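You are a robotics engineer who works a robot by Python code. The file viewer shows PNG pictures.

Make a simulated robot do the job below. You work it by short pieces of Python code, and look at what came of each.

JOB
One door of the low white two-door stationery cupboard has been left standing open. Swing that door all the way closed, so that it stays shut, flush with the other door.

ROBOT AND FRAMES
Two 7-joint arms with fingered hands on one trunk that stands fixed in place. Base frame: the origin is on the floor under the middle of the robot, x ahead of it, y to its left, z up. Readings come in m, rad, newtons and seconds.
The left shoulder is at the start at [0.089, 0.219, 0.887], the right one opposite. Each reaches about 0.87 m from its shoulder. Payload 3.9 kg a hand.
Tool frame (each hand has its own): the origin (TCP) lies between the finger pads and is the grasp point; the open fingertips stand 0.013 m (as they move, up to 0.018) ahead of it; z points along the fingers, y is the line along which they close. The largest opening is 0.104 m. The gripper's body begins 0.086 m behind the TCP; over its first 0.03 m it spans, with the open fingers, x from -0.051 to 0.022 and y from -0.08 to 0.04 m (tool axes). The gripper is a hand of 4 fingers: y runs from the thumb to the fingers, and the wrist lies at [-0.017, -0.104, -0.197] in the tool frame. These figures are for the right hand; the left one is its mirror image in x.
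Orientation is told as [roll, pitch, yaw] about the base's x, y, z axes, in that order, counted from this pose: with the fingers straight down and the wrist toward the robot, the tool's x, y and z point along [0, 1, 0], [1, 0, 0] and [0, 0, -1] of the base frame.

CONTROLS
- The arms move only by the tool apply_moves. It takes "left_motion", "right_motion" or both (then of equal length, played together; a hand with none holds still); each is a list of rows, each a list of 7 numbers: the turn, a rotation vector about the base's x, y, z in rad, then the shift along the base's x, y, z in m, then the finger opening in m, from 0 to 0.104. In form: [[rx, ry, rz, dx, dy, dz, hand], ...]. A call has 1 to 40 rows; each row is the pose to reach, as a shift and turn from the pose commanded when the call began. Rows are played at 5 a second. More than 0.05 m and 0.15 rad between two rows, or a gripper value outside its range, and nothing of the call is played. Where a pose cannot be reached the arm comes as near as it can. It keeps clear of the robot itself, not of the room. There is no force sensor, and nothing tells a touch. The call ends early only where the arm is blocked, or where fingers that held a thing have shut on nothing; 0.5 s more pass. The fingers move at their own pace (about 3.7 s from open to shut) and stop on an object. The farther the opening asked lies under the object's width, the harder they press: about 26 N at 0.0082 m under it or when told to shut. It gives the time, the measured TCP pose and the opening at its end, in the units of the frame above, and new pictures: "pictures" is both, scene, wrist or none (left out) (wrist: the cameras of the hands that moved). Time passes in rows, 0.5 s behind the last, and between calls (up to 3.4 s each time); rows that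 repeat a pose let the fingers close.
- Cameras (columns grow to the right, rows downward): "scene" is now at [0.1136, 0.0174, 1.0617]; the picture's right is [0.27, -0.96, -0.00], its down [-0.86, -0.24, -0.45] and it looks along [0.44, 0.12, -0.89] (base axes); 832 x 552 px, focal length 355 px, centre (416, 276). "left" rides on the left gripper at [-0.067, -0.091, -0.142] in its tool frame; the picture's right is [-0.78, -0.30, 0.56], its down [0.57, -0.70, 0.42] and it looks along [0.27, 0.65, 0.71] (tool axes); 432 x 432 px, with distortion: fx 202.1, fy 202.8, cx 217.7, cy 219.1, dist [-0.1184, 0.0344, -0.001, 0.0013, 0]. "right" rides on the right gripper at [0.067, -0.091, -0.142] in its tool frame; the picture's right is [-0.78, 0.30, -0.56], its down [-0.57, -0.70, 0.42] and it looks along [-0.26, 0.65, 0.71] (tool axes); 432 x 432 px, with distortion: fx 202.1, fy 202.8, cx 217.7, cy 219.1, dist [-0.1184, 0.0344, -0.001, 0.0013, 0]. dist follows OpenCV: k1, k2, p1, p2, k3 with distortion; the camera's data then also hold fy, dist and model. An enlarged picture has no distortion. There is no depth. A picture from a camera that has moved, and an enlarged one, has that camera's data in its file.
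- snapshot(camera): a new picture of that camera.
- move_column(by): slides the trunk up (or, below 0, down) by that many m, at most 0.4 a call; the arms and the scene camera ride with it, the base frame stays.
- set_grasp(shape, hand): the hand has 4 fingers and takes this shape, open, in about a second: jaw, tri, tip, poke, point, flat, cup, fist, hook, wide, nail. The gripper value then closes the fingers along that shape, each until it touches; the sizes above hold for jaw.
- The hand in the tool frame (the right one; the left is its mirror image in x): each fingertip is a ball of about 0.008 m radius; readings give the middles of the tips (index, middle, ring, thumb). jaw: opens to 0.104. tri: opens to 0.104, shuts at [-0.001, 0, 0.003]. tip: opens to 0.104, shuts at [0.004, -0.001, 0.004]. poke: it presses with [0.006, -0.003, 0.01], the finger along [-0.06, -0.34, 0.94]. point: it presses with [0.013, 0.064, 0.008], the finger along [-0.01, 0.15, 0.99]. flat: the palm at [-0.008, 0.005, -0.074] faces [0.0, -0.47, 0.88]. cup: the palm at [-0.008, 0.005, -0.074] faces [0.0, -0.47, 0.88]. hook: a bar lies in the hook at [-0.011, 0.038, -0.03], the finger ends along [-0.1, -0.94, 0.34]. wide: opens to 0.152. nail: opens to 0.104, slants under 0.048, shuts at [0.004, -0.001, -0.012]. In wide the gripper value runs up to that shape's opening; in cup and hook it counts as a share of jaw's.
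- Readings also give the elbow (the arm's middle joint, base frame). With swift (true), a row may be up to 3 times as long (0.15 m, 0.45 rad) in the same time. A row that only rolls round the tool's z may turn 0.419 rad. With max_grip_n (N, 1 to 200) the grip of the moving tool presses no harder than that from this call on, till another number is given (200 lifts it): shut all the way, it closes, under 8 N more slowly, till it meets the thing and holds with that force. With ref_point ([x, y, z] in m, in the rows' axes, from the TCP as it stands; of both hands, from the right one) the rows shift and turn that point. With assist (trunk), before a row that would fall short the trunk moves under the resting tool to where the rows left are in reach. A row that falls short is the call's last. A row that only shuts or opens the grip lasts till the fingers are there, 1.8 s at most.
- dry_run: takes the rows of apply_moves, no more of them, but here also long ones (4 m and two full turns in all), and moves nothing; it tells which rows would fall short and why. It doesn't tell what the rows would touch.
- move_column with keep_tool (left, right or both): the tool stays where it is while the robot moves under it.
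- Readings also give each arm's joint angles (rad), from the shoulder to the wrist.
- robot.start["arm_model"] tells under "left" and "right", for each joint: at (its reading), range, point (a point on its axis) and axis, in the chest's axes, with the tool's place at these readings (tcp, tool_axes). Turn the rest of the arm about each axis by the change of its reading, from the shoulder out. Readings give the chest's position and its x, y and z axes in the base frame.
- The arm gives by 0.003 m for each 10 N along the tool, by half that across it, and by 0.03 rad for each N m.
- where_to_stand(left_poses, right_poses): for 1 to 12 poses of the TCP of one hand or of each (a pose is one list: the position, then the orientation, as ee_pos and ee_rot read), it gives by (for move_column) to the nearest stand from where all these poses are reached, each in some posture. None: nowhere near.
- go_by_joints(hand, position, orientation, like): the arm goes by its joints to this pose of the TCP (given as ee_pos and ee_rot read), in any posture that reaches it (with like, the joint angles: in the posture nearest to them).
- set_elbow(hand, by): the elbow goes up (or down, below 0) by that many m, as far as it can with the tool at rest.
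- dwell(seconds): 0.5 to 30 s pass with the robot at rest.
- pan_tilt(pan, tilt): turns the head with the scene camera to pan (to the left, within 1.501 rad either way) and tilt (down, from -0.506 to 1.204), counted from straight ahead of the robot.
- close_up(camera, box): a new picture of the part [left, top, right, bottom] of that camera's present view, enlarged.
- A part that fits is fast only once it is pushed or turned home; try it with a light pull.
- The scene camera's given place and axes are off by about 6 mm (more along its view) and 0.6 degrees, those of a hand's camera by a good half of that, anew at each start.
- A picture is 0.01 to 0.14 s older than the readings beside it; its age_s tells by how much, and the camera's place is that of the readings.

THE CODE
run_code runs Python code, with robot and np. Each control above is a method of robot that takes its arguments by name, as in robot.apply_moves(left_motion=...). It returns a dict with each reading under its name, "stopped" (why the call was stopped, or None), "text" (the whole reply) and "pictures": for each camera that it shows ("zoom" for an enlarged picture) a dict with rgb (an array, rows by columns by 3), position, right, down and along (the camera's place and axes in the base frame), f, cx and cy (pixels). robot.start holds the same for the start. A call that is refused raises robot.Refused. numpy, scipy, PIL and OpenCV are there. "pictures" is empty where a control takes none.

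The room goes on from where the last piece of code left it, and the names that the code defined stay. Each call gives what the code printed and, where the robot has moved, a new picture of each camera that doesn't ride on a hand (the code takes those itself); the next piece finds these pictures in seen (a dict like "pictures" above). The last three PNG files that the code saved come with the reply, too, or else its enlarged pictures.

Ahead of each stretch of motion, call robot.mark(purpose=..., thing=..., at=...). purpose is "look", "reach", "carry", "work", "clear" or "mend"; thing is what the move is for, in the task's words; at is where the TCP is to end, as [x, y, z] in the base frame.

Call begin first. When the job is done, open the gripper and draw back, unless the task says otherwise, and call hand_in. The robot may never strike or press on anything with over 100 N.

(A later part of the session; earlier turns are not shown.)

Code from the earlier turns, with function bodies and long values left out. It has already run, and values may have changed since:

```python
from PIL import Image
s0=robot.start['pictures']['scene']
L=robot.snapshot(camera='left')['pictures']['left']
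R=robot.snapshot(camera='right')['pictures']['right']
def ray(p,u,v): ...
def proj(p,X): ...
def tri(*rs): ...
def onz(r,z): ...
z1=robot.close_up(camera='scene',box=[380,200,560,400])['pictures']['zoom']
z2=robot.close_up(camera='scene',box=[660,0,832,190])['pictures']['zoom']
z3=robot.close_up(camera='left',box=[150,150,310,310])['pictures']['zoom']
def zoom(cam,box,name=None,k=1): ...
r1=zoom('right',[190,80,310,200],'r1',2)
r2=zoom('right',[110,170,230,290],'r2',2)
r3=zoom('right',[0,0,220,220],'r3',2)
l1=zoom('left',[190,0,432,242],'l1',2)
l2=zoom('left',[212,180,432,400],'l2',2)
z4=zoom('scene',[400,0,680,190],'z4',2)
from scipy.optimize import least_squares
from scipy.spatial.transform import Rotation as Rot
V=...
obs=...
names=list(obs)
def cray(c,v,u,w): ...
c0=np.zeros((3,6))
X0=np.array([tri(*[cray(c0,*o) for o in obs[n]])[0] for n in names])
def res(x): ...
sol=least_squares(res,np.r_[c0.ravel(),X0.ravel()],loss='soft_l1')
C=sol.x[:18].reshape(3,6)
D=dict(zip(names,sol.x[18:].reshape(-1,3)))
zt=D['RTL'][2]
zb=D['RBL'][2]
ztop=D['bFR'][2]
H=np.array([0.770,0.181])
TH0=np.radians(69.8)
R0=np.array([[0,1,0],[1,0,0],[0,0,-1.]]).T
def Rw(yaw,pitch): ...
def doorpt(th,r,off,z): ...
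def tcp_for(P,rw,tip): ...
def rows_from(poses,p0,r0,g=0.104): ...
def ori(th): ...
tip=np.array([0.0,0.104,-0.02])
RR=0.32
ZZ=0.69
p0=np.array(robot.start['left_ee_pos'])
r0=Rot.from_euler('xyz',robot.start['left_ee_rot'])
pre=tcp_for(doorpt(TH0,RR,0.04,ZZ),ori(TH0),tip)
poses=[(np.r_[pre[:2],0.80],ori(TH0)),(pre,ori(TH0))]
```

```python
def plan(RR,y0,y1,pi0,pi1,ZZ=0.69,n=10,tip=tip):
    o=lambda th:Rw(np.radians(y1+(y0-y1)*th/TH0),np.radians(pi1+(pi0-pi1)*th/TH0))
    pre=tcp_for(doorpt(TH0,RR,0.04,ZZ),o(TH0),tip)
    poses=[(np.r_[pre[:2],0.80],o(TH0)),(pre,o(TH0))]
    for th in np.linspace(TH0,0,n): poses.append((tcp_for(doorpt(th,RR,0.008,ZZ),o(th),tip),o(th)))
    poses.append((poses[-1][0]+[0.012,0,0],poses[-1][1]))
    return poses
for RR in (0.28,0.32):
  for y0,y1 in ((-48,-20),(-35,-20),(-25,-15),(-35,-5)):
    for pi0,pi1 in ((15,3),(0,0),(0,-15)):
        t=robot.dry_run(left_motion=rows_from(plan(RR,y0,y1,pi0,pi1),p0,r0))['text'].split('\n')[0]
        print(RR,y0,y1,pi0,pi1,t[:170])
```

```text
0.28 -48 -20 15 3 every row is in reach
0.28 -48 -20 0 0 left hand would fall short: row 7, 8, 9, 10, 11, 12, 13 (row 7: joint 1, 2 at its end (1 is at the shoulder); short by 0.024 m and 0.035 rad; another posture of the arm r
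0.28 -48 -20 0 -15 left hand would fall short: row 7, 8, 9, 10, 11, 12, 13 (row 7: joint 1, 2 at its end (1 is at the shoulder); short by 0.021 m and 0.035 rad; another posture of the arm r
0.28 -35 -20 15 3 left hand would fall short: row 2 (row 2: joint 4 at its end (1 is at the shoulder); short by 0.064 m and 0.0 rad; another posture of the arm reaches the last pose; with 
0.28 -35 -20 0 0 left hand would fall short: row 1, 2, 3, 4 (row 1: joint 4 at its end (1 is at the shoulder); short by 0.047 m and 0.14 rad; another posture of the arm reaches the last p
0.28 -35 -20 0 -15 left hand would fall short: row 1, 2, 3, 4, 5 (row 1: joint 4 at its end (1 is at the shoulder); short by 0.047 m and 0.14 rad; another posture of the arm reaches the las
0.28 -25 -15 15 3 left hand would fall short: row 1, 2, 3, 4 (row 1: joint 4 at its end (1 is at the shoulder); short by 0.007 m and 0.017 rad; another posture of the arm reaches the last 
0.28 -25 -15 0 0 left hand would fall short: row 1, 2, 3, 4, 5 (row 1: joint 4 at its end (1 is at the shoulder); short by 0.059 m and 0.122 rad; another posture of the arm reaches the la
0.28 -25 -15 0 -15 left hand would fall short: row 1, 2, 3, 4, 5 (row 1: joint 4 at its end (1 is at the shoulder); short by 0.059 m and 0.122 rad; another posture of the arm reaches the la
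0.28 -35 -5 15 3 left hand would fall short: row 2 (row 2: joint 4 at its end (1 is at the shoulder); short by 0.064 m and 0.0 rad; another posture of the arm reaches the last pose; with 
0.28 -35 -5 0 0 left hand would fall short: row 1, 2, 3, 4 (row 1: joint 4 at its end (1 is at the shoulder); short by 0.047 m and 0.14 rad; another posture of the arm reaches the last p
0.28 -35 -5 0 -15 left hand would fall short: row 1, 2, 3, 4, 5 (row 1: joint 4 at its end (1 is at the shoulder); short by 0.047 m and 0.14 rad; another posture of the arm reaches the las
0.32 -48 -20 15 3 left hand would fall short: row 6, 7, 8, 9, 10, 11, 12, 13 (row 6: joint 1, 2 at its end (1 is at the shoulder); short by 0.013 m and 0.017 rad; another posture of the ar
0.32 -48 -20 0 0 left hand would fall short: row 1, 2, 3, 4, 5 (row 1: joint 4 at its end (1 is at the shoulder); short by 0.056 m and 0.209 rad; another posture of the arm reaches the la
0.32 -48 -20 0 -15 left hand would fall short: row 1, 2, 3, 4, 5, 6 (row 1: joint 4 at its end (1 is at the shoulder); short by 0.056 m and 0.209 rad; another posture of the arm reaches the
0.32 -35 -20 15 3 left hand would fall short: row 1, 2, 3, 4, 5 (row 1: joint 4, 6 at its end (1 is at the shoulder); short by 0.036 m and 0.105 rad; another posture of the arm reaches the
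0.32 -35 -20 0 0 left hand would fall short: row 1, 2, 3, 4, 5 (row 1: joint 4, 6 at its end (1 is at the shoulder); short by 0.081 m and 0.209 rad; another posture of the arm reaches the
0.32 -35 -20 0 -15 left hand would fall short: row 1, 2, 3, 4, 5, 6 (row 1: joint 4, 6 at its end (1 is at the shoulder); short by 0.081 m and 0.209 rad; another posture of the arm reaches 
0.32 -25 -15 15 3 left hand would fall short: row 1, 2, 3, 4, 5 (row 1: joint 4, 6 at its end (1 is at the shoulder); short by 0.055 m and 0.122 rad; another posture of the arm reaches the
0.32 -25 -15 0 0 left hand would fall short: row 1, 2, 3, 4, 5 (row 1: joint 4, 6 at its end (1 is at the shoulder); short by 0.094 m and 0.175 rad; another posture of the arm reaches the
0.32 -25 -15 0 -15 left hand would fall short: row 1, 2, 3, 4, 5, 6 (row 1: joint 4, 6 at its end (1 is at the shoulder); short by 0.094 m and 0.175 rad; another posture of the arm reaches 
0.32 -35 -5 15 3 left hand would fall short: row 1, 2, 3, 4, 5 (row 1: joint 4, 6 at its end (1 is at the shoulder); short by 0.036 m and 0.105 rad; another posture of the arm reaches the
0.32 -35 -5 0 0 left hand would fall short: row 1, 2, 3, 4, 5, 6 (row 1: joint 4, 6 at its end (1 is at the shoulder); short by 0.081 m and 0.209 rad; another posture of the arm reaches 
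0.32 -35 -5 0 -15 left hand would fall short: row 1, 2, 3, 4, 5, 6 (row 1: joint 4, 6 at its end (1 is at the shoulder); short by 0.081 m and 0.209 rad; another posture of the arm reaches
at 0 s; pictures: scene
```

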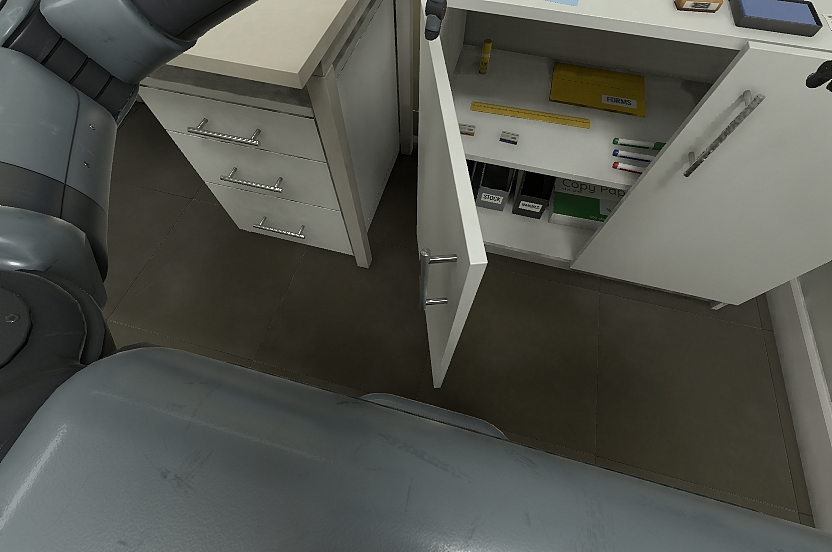

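```python
M=robot.start['arm_model']['left'];CH=np.array(robot.start['chest position'])
rng=np.array(M['range']);qa=np.array(M['at'])
def fk(q):
    Rr=np.eye(3);t=np.zeros(3);pts=[]
    for i in range(7):
        p=np.array(M['point'][i]);a=np.array(M['axis'][i]);a=a/np.linalg.norm(a)
        pts.append(Rr@p+t+CH)
        Ri=Rot.from_rotvec(a*(q[i]-qa[i])).as_matrix()
        t=t+Rr@(p-Ri@p);Rr=Rr@Ri
    return Rr@np.array(M['tcp'])+t+CH,Rr@np.array(M['tool_axes']).T,pts
def ik(p,rw,q0):
    T=rw.as_matrix()@R0
    def f(q):
        a,b,_=fk(q)
        m=np.minimum(q-rng[:,0],rng[:,1]-q)
        return np.r_[(a-p)*100,Rot.from_matrix(b@T.T).as_rotvec()*30,(q-q0)*0.1,np.maximum(0,0.4-m)*0.5]
    s=least_squares(f,np.clip(q0,rng[:,0]+1e-3,rng[:,1]-1e-3),bounds=(rng[:,0],rng[:,1]))
    return s.x,np.linalg.norm(s.fun[:6])
def show(poses,q=None):
    q=qa.copy() if q is None else np.array(q)
    for p,r in poses:
        q,e=ik(p,r,q);pts=fk(q)[2]
        print(p.round(3),q.round(2),'e%.2f'%e,'m%.2f'%np.minimum(q-rng[:,0],rng[:,1]-q).min(),'elb',pts[3].round(2),'wr',pts[5].round(2))
for a in ((0.28,-65,-20,15,5),(0.30,-65,-20,20,8),(0.32,-68,-20,20,8)):
    ps=plan(*a,n=8);print(a,robot.dry_run(left_motion=rows_from(ps,p0,r0))['text'].split('\n')[0]);show(ps)
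```

```text
(0.28, -65, -20, 15, 5) every row is in reach
[0.449 0.218 0.8  ] [ 0.74  1.35 -0.21  2.22  1.85 -1.63 -0.1 ] e0.00 m0.29 elb [0.21 0.48 0.87] wr [0.44 0.27 1.02]
[0.449 0.218 0.698] [ 0.48  1.29 -0.27  2.3   1.6  -1.49 -0.16] e0.00 m0.21 elb [0.18 0.49 0.82] wr [0.44 0.27 0.91]
[0.46  0.188 0.698] [ 0.57  1.16 -0.35  2.28  1.51 -1.56 -0.09] e0.00 m0.24 elb [0.21 0.47 0.8 ] wr [0.45 0.24 0.91]
[0.469 0.137 0.695] [ 0.64  0.98 -0.43  2.27  1.33 -1.61  0.11] e0.00 m0.24 elb [0.24 0.44 0.77] wr [0.45 0.19 0.91]
[0.486 0.09  0.692] [ 0.73  0.85 -0.55  2.22  1.18 -1.61  0.28] e0.00 m0.29 elb [0.27 0.4  0.76] wr [0.46 0.15 0.91]
[0.51  0.047 0.69 ] [ 0.82  0.73 -0.65  2.12  1.05 -1.61  0.41] e0.00 m0.39 elb [0.3  0.37 0.75] wr [0.48 0.11 0.9 ]
[0.541 0.009 0.687] [ 0.9   0.62 -0.74  1.98  0.94 -1.58  0.52] e0.00 m0.43 elb [0.32 0.34 0.75] wr [0.5  0.07 0.9 ]
[ 0.578 -0.022  0.684] [ 0.99  0.52 -0.79  1.81  0.85 -1.54  0.61] e0.00 m0.47 elb [0.34 0.3  0.76] wr [0.52 0.03 0.89]
[ 0.619 -0.046  0.682] [ 1.07  0.42 -0.84  1.62  0.79 -1.48  0.67] e0.00 m0.52 elb [0.35 0.27 0.77] wr [0.55 0.01 0.89]
[ 0.663 -0.063  0.679] [ 1.16  0.33 -0.87  1.39  0.74 -1.41  0.73] e0.00 m0.60 elb [0.36 0.23 0.79] wr [ 0.59 -0.02  0.88]
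[ 0.675 -0.063  0.679] [ 1.18  0.31 -0.87  1.32  0.75 -1.39  0.7 ] e0.00 m0.62 elb [0.36 0.23 0.79] wr [ 0.6  -0.02  0.88]
(0.3, -65, -20, 20, 8) every row is in reach
[0.43 0.21 0.8 ] [ 0.86  1.41 -0.34  2.27  1.89 -1.64 -0.04] e0.00 m0.24 elb [0.21 0.48 0.89] wr [0.43 0.24 1.02]
[0.43  0.21  0.707] [ 0.6   1.35 -0.36  2.35  1.64 -1.52 -0.07] e0.00 m0.16 elb [0.19 0.49 0.84] wr [0.43 0.24 0.93]
[0.441 0.18  0.707] [ 0.67  1.19 -0.43  2.32  1.55 -1.61 -0.  ] e0.00 m0.19 elb [0.22 0.47 0.82] wr [0.44 0.21 0.93]
[0.452 0.127 0.704] [ 0.78  1.05 -0.55  2.3   1.41 -1.62  0.21] e0.00 m0.21 elb [0.26 0.44 0.8 ] wr [0.45 0.17 0.92]
[0.471 0.077 0.7  ] [ 0.87  0.91 -0.67  2.23  1.28 -1.62  0.38] e0.00 m0.29 elb [0.29 0.41 0.79] wr [0.46 0.12 0.92]
[0.498 0.032 0.697] [ 0.96  0.77 -0.77  2.11  1.16 -1.6   0.51] e0.00 m0.40 elb [0.32 0.37 0.79] wr [0.47 0.08 0.91]
[ 0.532 -0.008  0.694] [ 1.04  0.65 -0.84  1.95  1.06 -1.57  0.61] e0.00 m0.43 elb [0.34 0.33 0.79] wr [0.5  0.04 0.91]
[ 0.571 -0.041  0.691] [ 1.12  0.54 -0.9   1.77  0.98 -1.53  0.68] e0.00 m0.48 elb [0.35 0.29 0.8 ] wr [0.53 0.01 0.9 ]
[ 0.615 -0.066  0.688] [ 1.2   0.43 -0.94  1.55  0.92 -1.47  0.73] e0.00 m0.54 elb [0.37 0.26 0.81] wr [ 0.56 -0.02  0.9 ]
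[ 0.663 -0.083  0.685] [ 1.28  0.32 -0.97  1.29  0.88 -1.39  0.76] e0.00 m0.62 elb [0.37 0.22 0.82] wr [ 0.6  -0.04  0.89]
[ 0.675 -0.083  0.685] [ 1.31  0.3  -0.97  1.22  0.89 -1.36  0.73] e0.00 m0.64 elb [0.37 0.21 0.82] wr [ 0.61 -0.04  0.89]
(0.32, -68, -20, 20, 8) every row is in reach
[0.417 0.205 0.8  ] [ 0.83  1.42 -0.3   2.31  1.92 -1.64 -0.06] e0.00 m0.20 elb [0.2  0.49 0.89] wr [0.42 0.24 1.02]
[0.417 0.205 0.707] [ 0.57  1.35 -0.33  2.4   1.66 -1.53 -0.09] e0.00 m0.12 elb [0.19 0.49 0.84] wr [0.42 0.24 0.93]
[0.428 0.175 0.707] [ 0.66  1.2  -0.41  2.36  1.57 -1.61 -0.02] e0.00 m0.15 elb [0.22 0.47 0.82] wr [0.43 0.21 0.93]
[0.439 0.119 0.704] [ 0.77  1.04 -0.55  2.34  1.42 -1.62  0.2 ] e0.00 m0.18 elb [0.26 0.44 0.8 ] wr [0.44 0.16 0.92]
[0.459 0.066 0.7  ] [ 0.88  0.9  -0.69  2.26  1.28 -1.62  0.39] e0.00 m0.26 elb [0.29 0.4  0.79] wr [0.45 0.11 0.92]
[0.487 0.018 0.697] [ 0.97  0.75 -0.79  2.13  1.16 -1.61  0.52] e0.00 m0.39 elb [0.32 0.36 0.79] wr [0.47 0.07 0.91]
[ 0.523 -0.024  0.694] [ 1.06  0.62 -0.86  1.96  1.05 -1.58  0.63] e0.00 m0.43 elb [0.34 0.32 0.79] wr [0.49 0.03 0.91]
[ 0.565 -0.058  0.691] [ 1.14  0.5  -0.91  1.75  0.97 -1.53  0.7 ] e0.00 m0.48 elb [0.36 0.28 0.8 ] wr [ 0.52 -0.01  0.9 ]
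[ 0.612 -0.085  0.688] [ 1.22  0.39 -0.95  1.51  0.92 -1.46  0.75] e0.00 m0.54 elb [0.37 0.24 0.81] wr [ 0.56 -0.04  0.9 ]
[ 0.663 -0.103  0.685] [ 1.32  0.27 -0.99  1.23  0.88 -1.37  0.77] e0.00 m0.63 elb [0.37 0.2  0.82] wr [ 0.6  -0.06  0.89]
[ 0.675 -0.103  0.685] [ 1.34  0.24 -0.99  1.15  0.9  -1.35  0.74] e0.00 m0.64 elb [0.37 0.19 0.83] wr [ 0.61 -0.06  0.89]
at 0 s; pictures: scene
```

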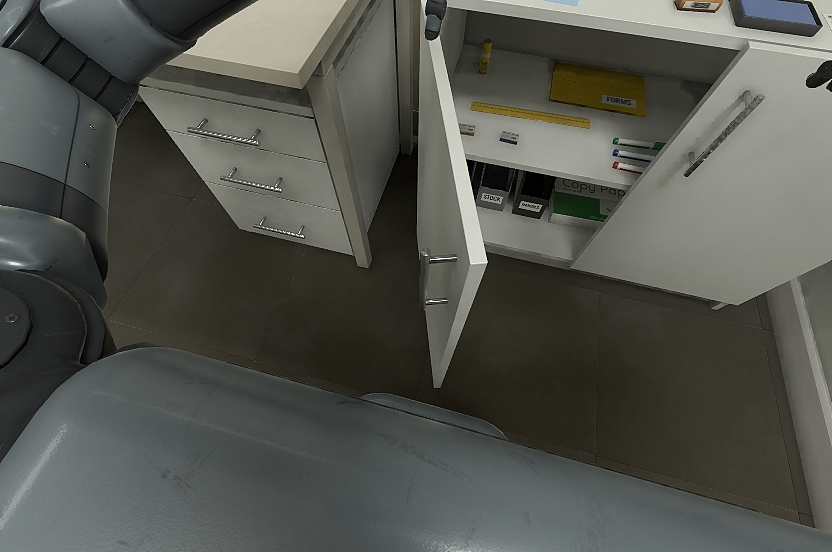

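```python
RR=0.30;ZZ=0.69
def ori(th):
    s=th/TH0
    return Rw(np.radians(-12-54*s),np.radians(5+11*s))
pre=tcp_for(doorpt(TH0,RR,0.035,ZZ),ori(TH0),tip)
robot.mark(purpose='reach',thing='open door of the stationery cupboard',at=[float(x) for x in pre])
o=robot.set_grasp(shape='flat',hand='left');print(o['text'])
```

```text
t: 0.9
left_ee_pos: [0.5977, 0.1076, 0.8355]
left_ee_rot: [-0.001, 0.0, -0.001]
left_finger_gap: 0.0959
left_shape: flat
left_fingertips: [[-0.0153, 0.0924, -0.0204], [0.0107, 0.1032, -0.0159], [0.0381, 0.0938, -0.02], [-0.0493, 0.0515, -0.0449]]
left_joint angles: [1.206, 0.946, -0.738, 1.991, 1.023, -1.696, 1.103]
left_elbow: [0.3247, 0.3911, 0.8717]
right_ee_pos: [0.5164, -0.319, 0.8278]
right_ee_rot: [0.002, 0.0, -0.004]
right_finger_gap: 0.1039
right_shape: jaw
right_fingertips: [[0.0126, 0.0584, 0.0033], [-0.0111, 0.0595, 0.0043], [-0.0354, 0.0592, 0.0002], [0.0003, -0.0599, 0.0007]]
right_joint angles: [0.593, 1.96, -0.314, 2.264, 1.588, -1.068, 0.817]
right_elbow: [0.0955, -0.4912, 0.989]
trunk travel left (down, up): [-0.328, 0.612]
chest position: [0.0007, -0.0005, 0.8741]
chest axes: [[1.0, 0.0, -0.0002], [0.0, 1.0, 0.0001], [0.0002, -0.0001, 1.0]]
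head pan, tilt: [0.269, 1.1]
at 1 s; pictures: scene
```

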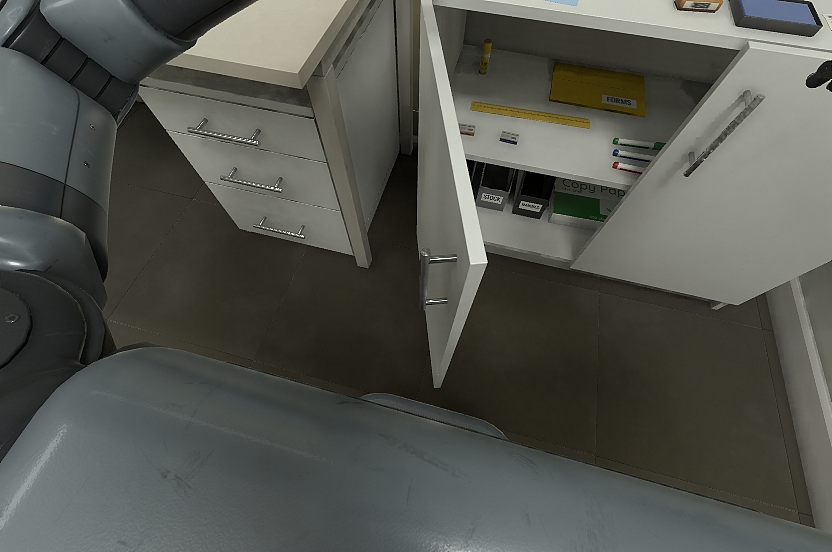

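```python
tips=np.array(o['left_fingertips']);tip=tips[1].copy()
p0=np.array(o['left_ee_pos']);r0=Rot.from_euler('xyz',o['left_ee_rot'])
pre=tcp_for(doorpt(TH0,RR,0.04,ZZ),ori(TH0),tip)
sm=lambda s:(lambda u:u*u*(3-2*u))(np.clip(s,0,1))
N=15;app=[]
rv=(ori(TH0)*r0.inv()).as_rotvec()
c1=np.array([0.52,0.21,0.835]);c2=np.r_[pre[0],pre[1]+0.025,0.82]
nrm=np.array([-np.cos(TH0),np.sin(TH0)])
for i in range(1,N+1):
    s=sm(i/N)
    p=(1-s)**3*p0+3*s*(1-s)**2*c1+3*s*s*(1-s)*c2+s**3*pre
    r=Rot.from_rotvec(rv*sm(i/(N-1)))*r0
    app.append((p,r))
    T=p+r.apply((R0@tips.T).T)
    print(p.round(3),'tips side of door %.3f'%((T[:,:2]-H)@nrm).min(),'lowest z %.3f'%T[:,2].min(),'ymax %.3f'%T[:,1].max())
arc=[(tcp_for(doorpt(th,RR,0.008,ZZ),ori(th),tip),ori(th)) for th in np.linspace(TH0,-0.03,20)]
print(robot.dry_run(left_motion=rows_from(app+arc,p0,r0))['text'])
```

```text
[0.595 0.111 0.835] tips side of door -0.069 lowest z 0.851 ymax 0.148
[0.586 0.122 0.835] tips side of door -0.058 lowest z 0.850 ymax 0.154
[0.573 0.137 0.835] tips side of door -0.042 lowest z 0.848 ymax 0.162
[0.556 0.154 0.833] tips side of door -0.023 lowest z 0.844 ymax 0.169
[0.535 0.171 0.831] tips side of door -0.002 lowest z 0.839 ymax 0.176
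[0.513 0.187 0.826] tips side of door 0.015 lowest z 0.831 ymax 0.179
[0.492 0.199 0.818] tips side of door 0.028 lowest z 0.820 ymax 0.179
[0.471 0.208 0.807] tips side of door 0.039 lowest z 0.806 ymax 0.175
[0.454 0.213 0.792] tips side of door 0.046 lowest z 0.788 ymax 0.169
[0.44  0.215 0.775] tips side of door 0.049 lowest z 0.768 ymax 0.161
[0.431 0.214 0.756] tips side of door 0.048 lowest z 0.746 ymax 0.153
[0.426 0.212 0.736] tips side of door 0.046 lowest z 0.725 ymax 0.144
[0.423 0.209 0.719] tips side of door 0.043 lowest z 0.707 ymax 0.138
[0.423 0.206 0.708] tips side of door 0.041 lowest z 0.694 ymax 0.134
[0.423 0.205 0.703] tips side of door 0.040 lowest z 0.690 ymax 0.133
every row is in reach
left fingertips at the last pose, as now bent (base frame): [[0.754, -0.142, 0.695], [0.77, -0.117, 0.69], [0.766, -0.089, 0.695], [0.711, -0.167, 0.723]]
at 1 s; pictures: scene
```

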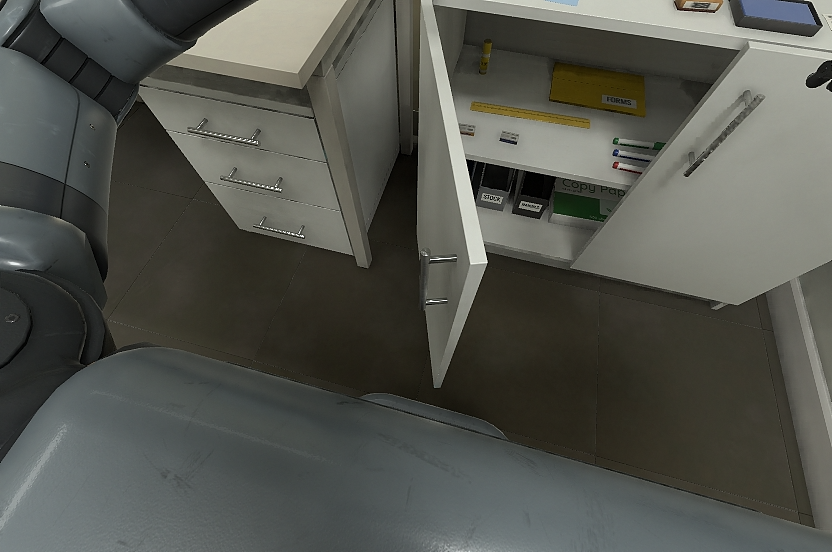

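```python
robot.mark(purpose='reach',thing='open door of the stationery cupboard',at=[float(x) for x in pre])
o=robot.apply_moves(left_motion=rows_from(app,p0,r0),pictures='wrist');print(o['text'])
cur=app[-1]
Image.fromarray(o['pictures']['left']['rgb']).resize((864,864),Image.LANCZOS).save('L1.png')
```

```text
t: 4.4
left_ee_pos: [0.4214, 0.2068, 0.7027]
left_ee_rot: [0.005, 0.277, -1.15]
left_finger_gap: 0.0
left_shape: flat
left_fingertips: [[-0.0162, 0.0917, -0.021], [0.0111, 0.1052, -0.0206], [0.0382, 0.0968, -0.0232], [-0.0409, 0.0564, -0.0476]]
left_joint angles: [0.45, 1.328, -0.229, 2.4, 1.628, -1.485, -0.105]
left_elbow: [0.1727, 0.4922, 0.8298]
right_ee_pos: [0.5164, -0.319, 0.8277]
right_ee_rot: [0.002, 0.0, -0.004]
right_finger_gap: 0.1039
right_shape: jaw
right_fingertips: [[0.0126, 0.0584, 0.0033], [-0.0111, 0.0595, 0.0043], [-0.0354, 0.0592, 0.0002], [0.0003, -0.0599, 0.0007]]
right_joint angles: [0.592, 1.958, -0.314, 2.264, 1.588, -1.068, 0.817]
right_elbow: [0.0945, -0.4892, 0.9887]
left joints allow a turn about the tool's z of: [3.142, -0.349]
trunk travel left (down, up): [-0.328, 0.612]
chest position: [0.0006, -0.0004, 0.8741]
chest axes: [[1.0, 0.0, 0.0], [0.0, 1.0, 0.0], [0.0, 0.0, 1.0]]
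head pan, tilt: [0.269, 1.1]
at 4 s; pictures: scene, L1.png
```

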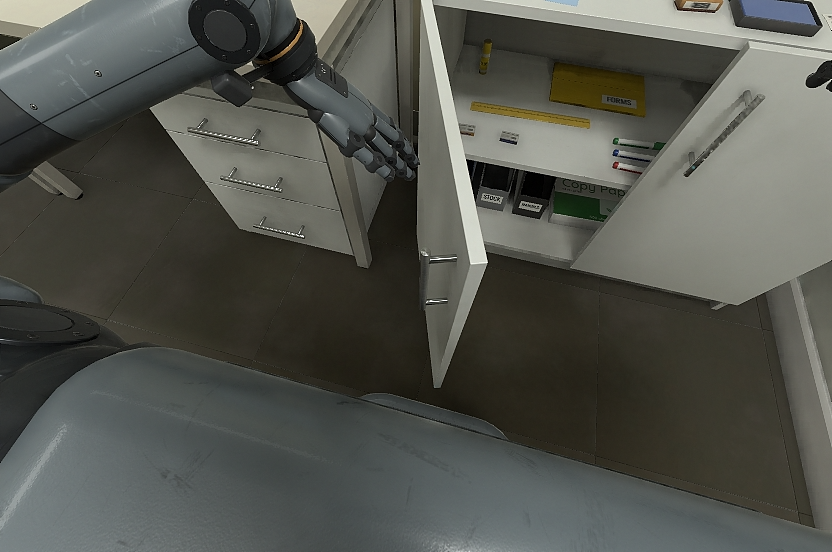

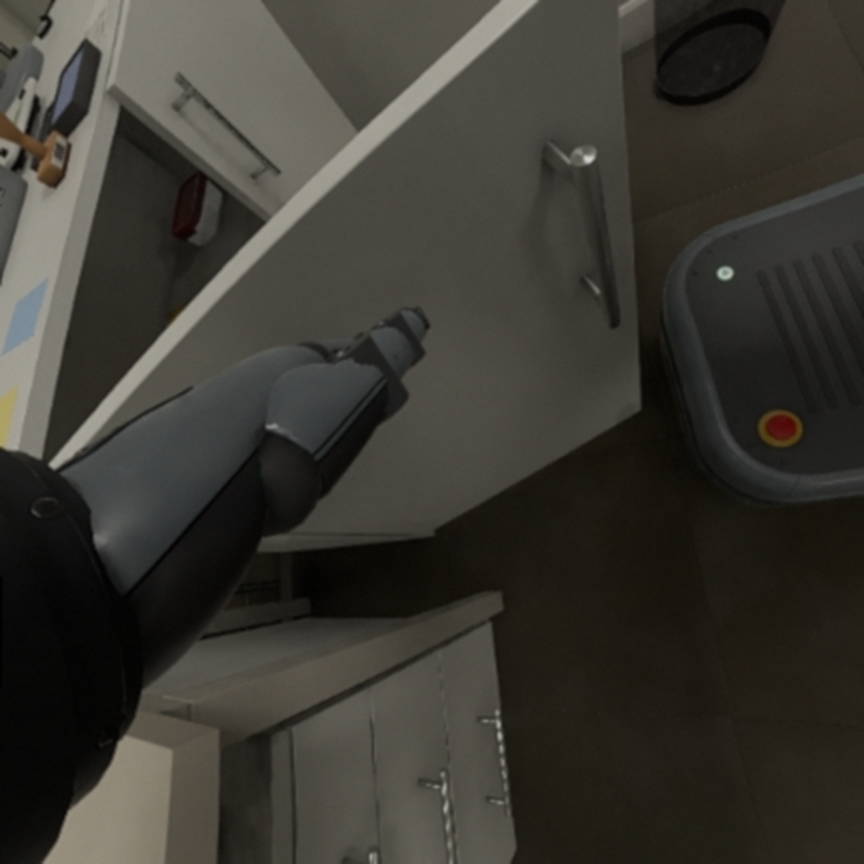

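```python
L1=o['pictures']['left'];V['L1']=(L1,2,1)
print('RTL',tri(cray(C,'L1',109,89),cray(C,'z2',594,139),cray(C,'r1',343,627)))
print('free bottom',tri(cray(C,'L1',641,409),cray(C,'z1',316,519)))
print('hinge bottom',onz(cray(C,'L1',436,528),zb))
print('handle top',tri(cray(C,'L1',584,155),cray(C,'z1',293,143)))
print('bin',onz(cray(C,'L1',700,103),0))
tip=np.array(o['left_fingertips'][1])
THE=np.radians(6)
N=24
ths=[TH0+0.1+(THE-TH0-0.1)*(0.5*sm(i/N)+0.5*i/N) for i in range(1,N+1)]
arc=[(tcp_for(doorpt(th,RR,0.008,ZZ),ori(min(th,TH0)),tip),ori(min(th,TH0))) for th in ths]
print(cur[0].round(3));print(np.array([p for p,r in arc]).round(3))
print(robot.dry_run(left_motion=rows_from(arc,*cur))['text'])
```

```text
RTL (array([ 0.7796, -0.3291,  0.7526]), [0.0061, 0.0032, 0.0033])
free bottom (array([0.2934, 0.0058, 0.0873]), [0.0022, 0.0022])
hinge bottom [0.7417 0.1652 0.0673]
handle top (array([0.3238, 0.0579, 0.7109]), [0.0016, 0.0016])
bin [-0.0106 -0.721   0.    ]
[0.423 0.205 0.703]
[[ 0.426  0.199  0.699]
 [ 0.429  0.189  0.699]
 [ 0.432  0.177  0.699]
 [ 0.434  0.163  0.698]
 [ 0.436  0.148  0.698]
 [ 0.439  0.131  0.697]
 [ 0.443  0.114  0.696]
 [ 0.449  0.096  0.695]
 [ 0.455  0.078  0.694]
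 [ 0.463  0.06   0.693]
 [ 0.472  0.042  0.692]
 [ 0.483  0.025  0.691]
 [ 0.494  0.008  0.69 ]
 [ 0.506 -0.007  0.689]
 [ 0.519 -0.022  0.687]
 [ 0.532 -0.035  0.686]
 [ 0.546 -0.047  0.685]
 [ 0.559 -0.058  0.685]
 [ 0.572 -0.068  0.684]
 [ 0.585 -0.076  0.683]
 [ 0.597 -0.083  0.682]
 [ 0.608 -0.088  0.681]
 [ 0.617 -0.093  0.681]
 [ 0.625 -0.097  0.68 ]]
every row is in reach
left fingertips at the last pose, as now bent (base frame): [[0.71, -0.138, 0.692], [0.729, -0.115, 0.689], [0.73, -0.086, 0.693], [0.67, -0.152, 0.721]]
at 4 s; pictures: scene
```

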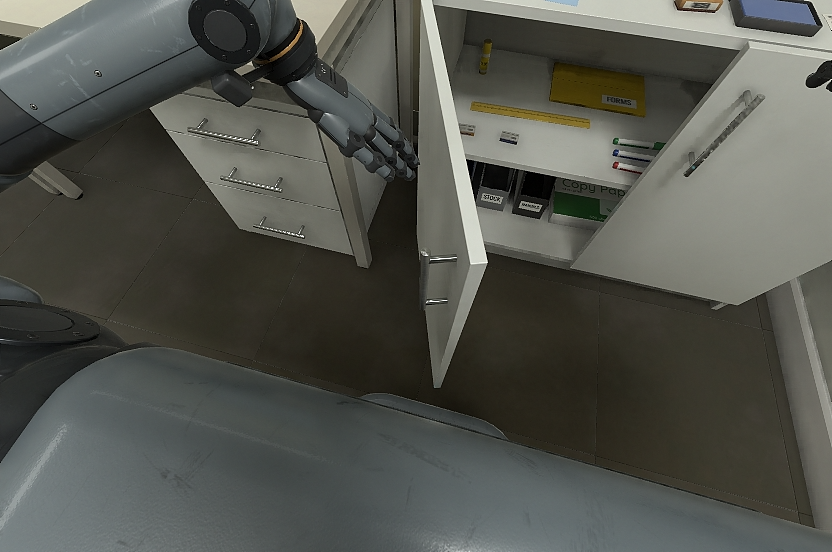

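```python
robot.mark(purpose='work',thing='open door of the stationery cupboard',at=[float(x) for x in arc[-1][0]])
o=robot.apply_moves(left_motion=rows_from(arc,*cur),pictures='wrist');print(o['text'])
cur=arc[-1];print(cur[0],cur[1].as_euler('xyz'))
L2=o['pictures']['left']
Image.fromarray(L2['rgb']).resize((864,864),Image.LANCZOS).save('L2.png')
r4=zoom('right',[170,100,290,220],'r4',2)
```

```text
t: 9.6
left_ee_pos: [0.6236, -0.0945, 0.6805]
left_ee_rot: [0.002, 0.103, -0.295]
left_finger_gap: 0.0
left_shape: flat
left_fingertips: [[-0.0162, 0.0917, -0.021], [0.011, 0.1053, -0.0192], [0.0382, 0.0968, -0.0232], [-0.0409, 0.0564, -0.0476]]
left_joint angles: [1.232, 0.361, -1.014, 1.491, 0.801, -1.442, 0.953]
left_elbow: [0.3684, 0.2356, 0.8105]
right_ee_pos: [0.5166, -0.319, 0.8277]
right_ee_rot: [0.002, 0.0, -0.004]
right_finger_gap: 0.1039
right_shape: jaw
right_fingertips: [[0.0126, 0.0584, 0.0033], [-0.0111, 0.0595, 0.0043], [-0.0354, 0.0592, 0.0002], [0.0003, -0.0599, 0.0007]]
right_joint angles: [0.592, 1.958, -0.314, 2.264, 1.588, -1.068, 0.819]
right_elbow: [0.0968, -0.4878, 0.9937]
left joints allow a turn about the tool's z of: [1.571, -1.396]
trunk travel left (down, up): [-0.328, 0.612]
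chest position: [0.0008, -0.0005, 0.8743]
chest axes: [[1.0, 0.0, -0.0002], [0.0, 1.0, 0.0001], [0.0002, -0.0001, 1.0]]
head pan, tilt: [0.269, 1.1]
[ 0.62521057 -0.09657835  0.68040779] [ 0.          0.10376958 -0.29045479]
at 10 s; pictures: scene, L2.png, r4.png
```

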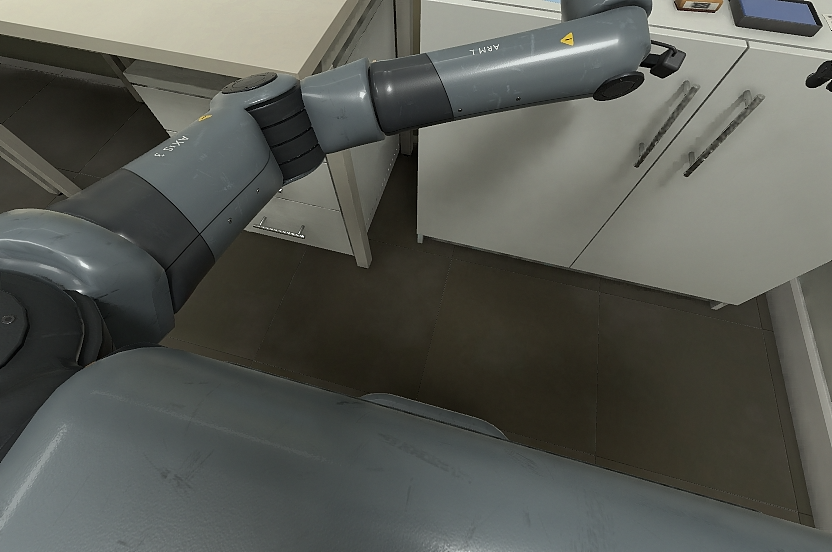

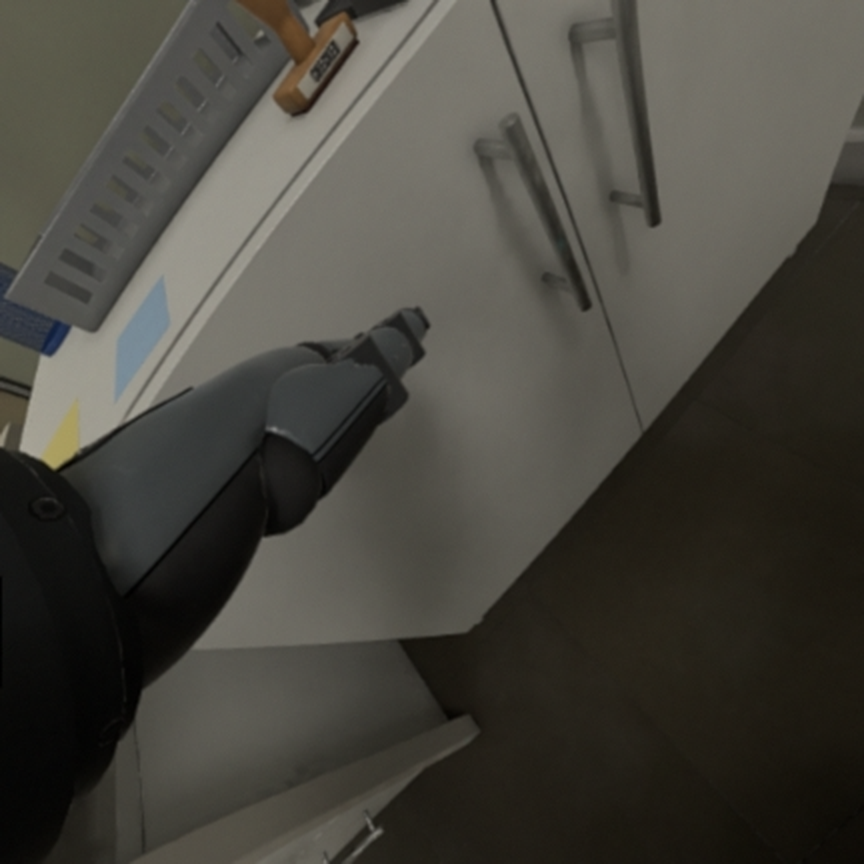

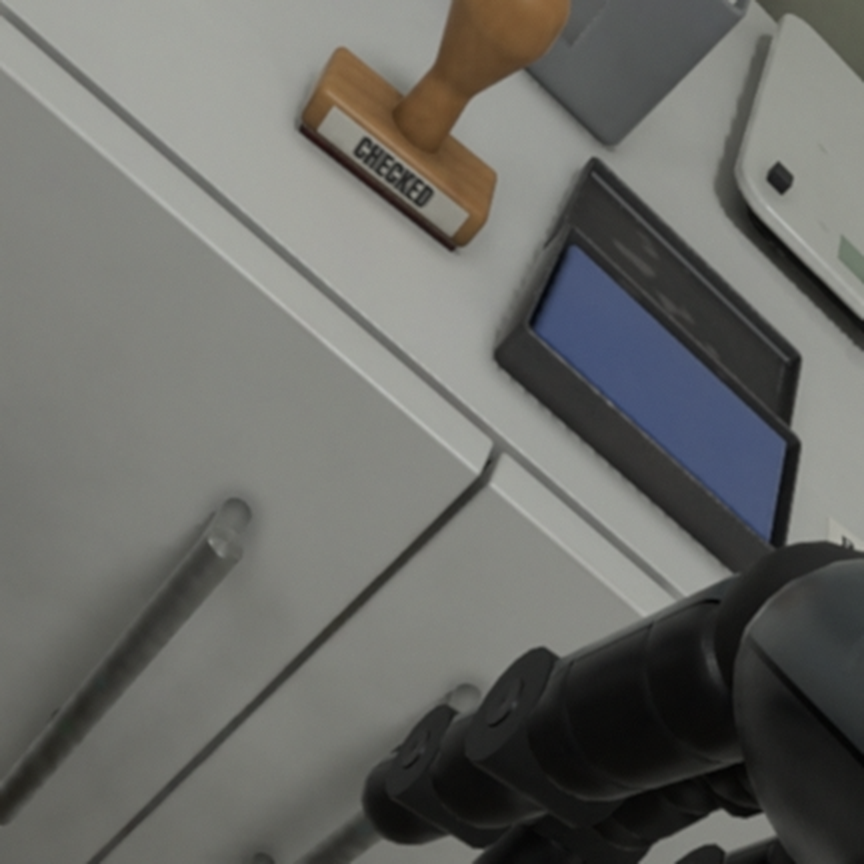

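```python
z5=zoom('scene',[680,0,820,92],'z5')
z6=zoom('scene',[500,220,640,312],'z6')
r5=zoom('right',[205,125,277,197],'r5',2)
```

```text
at 10 s; pictures: z5.png, z6.png, r5.png
```

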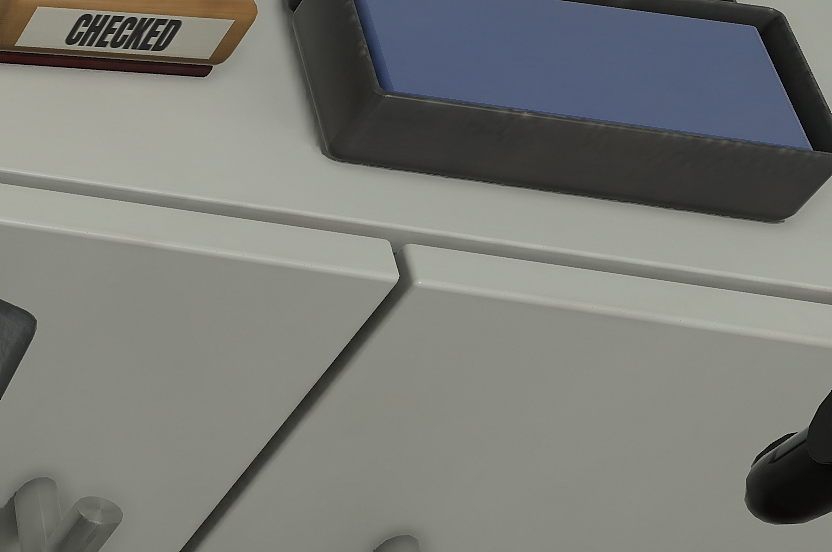

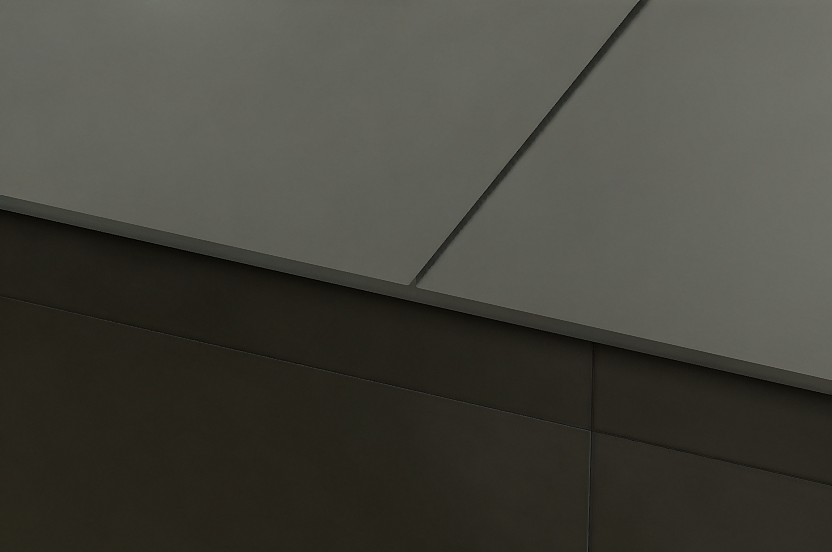

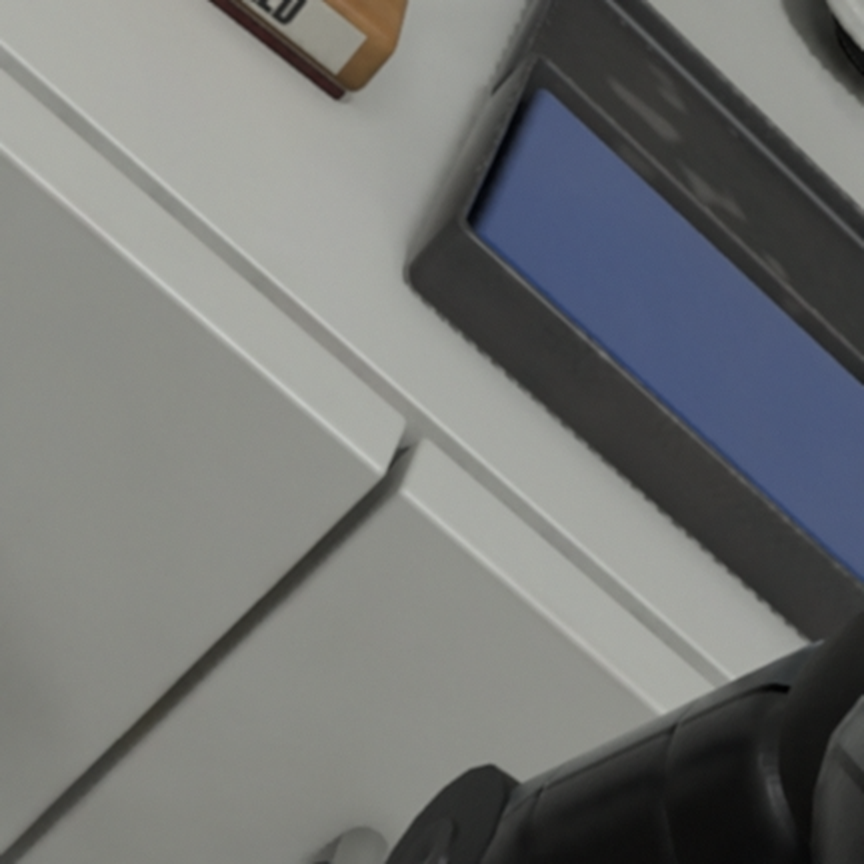

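```python
d=np.array([-0.08,0.08,0.06])
back=[(cur[0]+d*sm(i/7),cur[1]) for i in range(1,8)]
rows=rows_from(back,*cur)
t=robot.dry_run(left_motion=rows)['text'];print(t)
if t.startswith('every row'):
    robot.mark(purpose='clear',thing='closed door of the stationery cupboard',at=[float(x) for x in back[-1][0]])
    o=robot.apply_moves(left_motion=rows,pictures='wrist');print(o['text']);cur=back[-1]
    z7=zoom('scene',[680,0,820,92],'z7')
    Image.fromarray(robot.snapshot(camera='right')['pictures']['right']['rgb']).resize((864,864),Image.LANCZOS).save('R3.png')
    V['z5']=(z5,1,0)
    print([onz(cray(C,'z5',*uv),zt) for uv in ((0,222),(396,279),(418,283),(832,345))])
```

```text
every row is in reach
left fingertips at the last pose, as now bent (base frame): [[0.63, -0.058, 0.752], [0.649, -0.035, 0.748], [0.65, -0.006, 0.753], [0.59, -0.072, 0.781]]
t: 11.4
left_ee_pos: [0.5444, -0.0157, 0.7406]
left_ee_rot: [-0.001, 0.102, -0.288]
left_finger_gap: 0.0
left_shape: flat
left_fingertips: [[-0.0162, 0.0917, -0.021], [0.011, 0.1053, -0.0192], [0.0382, 0.0968, -0.0232], [-0.0409, 0.0564, -0.0476]]
left_joint angles: [1.094, 0.625, -0.841, 2.007, 0.873, -1.691, 1.038]
left_elbow: [0.3515, 0.3201, 0.7977]
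right_ee_pos: [0.5165, -0.3191, 0.8276]
right_ee_rot: [0.002, 0.0, -0.004]
right_finger_gap: 0.1039
right_shape: jaw
right_fingertips: [[0.0126, 0.0584, 0.0033], [-0.0111, 0.0595, 0.0043], [-0.0354, 0.0592, 0.0002], [0.0003, -0.0599, 0.0007]]
right_joint angles: [0.592, 1.958, -0.314, 2.264, 1.588, -1.068, 0.817]
right_elbow: [0.0968, -0.4878, 0.9937]
left joints allow a turn about the tool's z of: [2.618, -2.443]
trunk travel left (down, up): [-0.328, 0.612]
chest position: [0.0007, -0.0005, 0.8743]
chest axes: [[1.0, 0.0, -0.0001], [0.0, 1.0, 0.0001], [0.0001, -0.0001, 1.0]]
head pan, tilt: [0.269, 1.1]
[array([ 0.7742, -0.2287,  0.7527]), array([ 0.7754, -0.3245,  0.7527]), array([ 0.7751, -0.3297,  0.7527]), array([ 0.7752, -0.4256,  0.7527])]
at 11 s; pictures: scene, z7.png, R3.png
```

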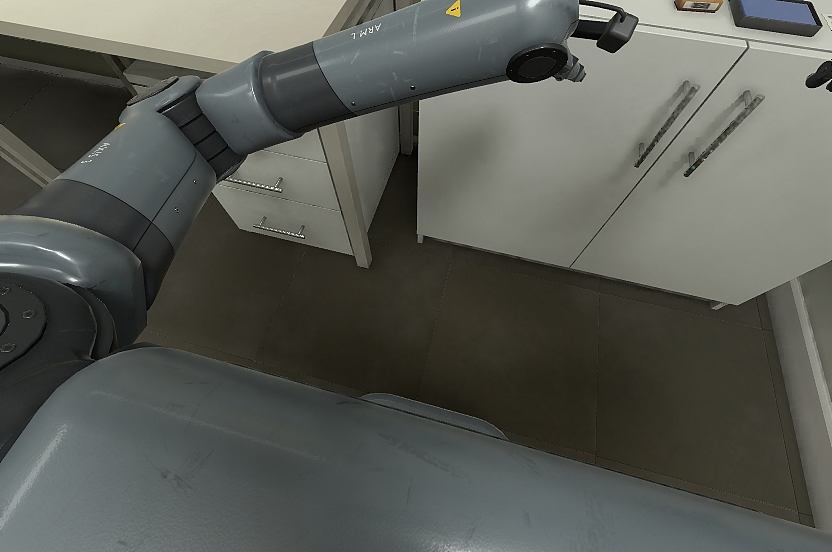

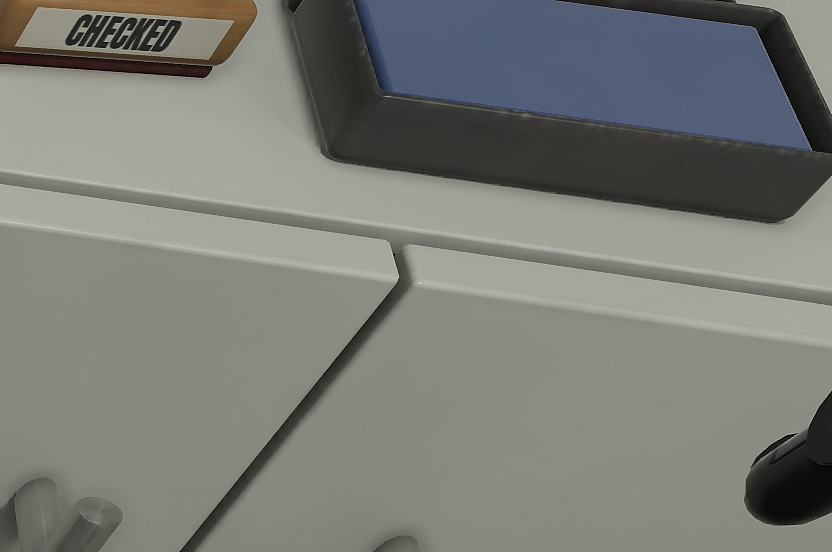

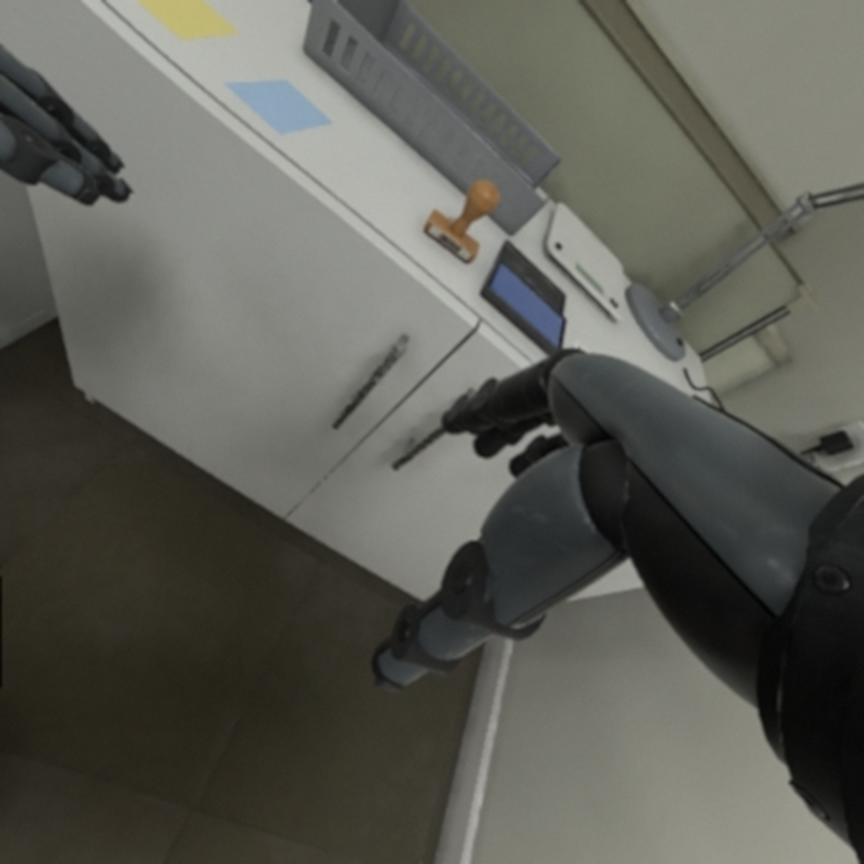

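Request:
hand_in()

```text
Handed in.
```

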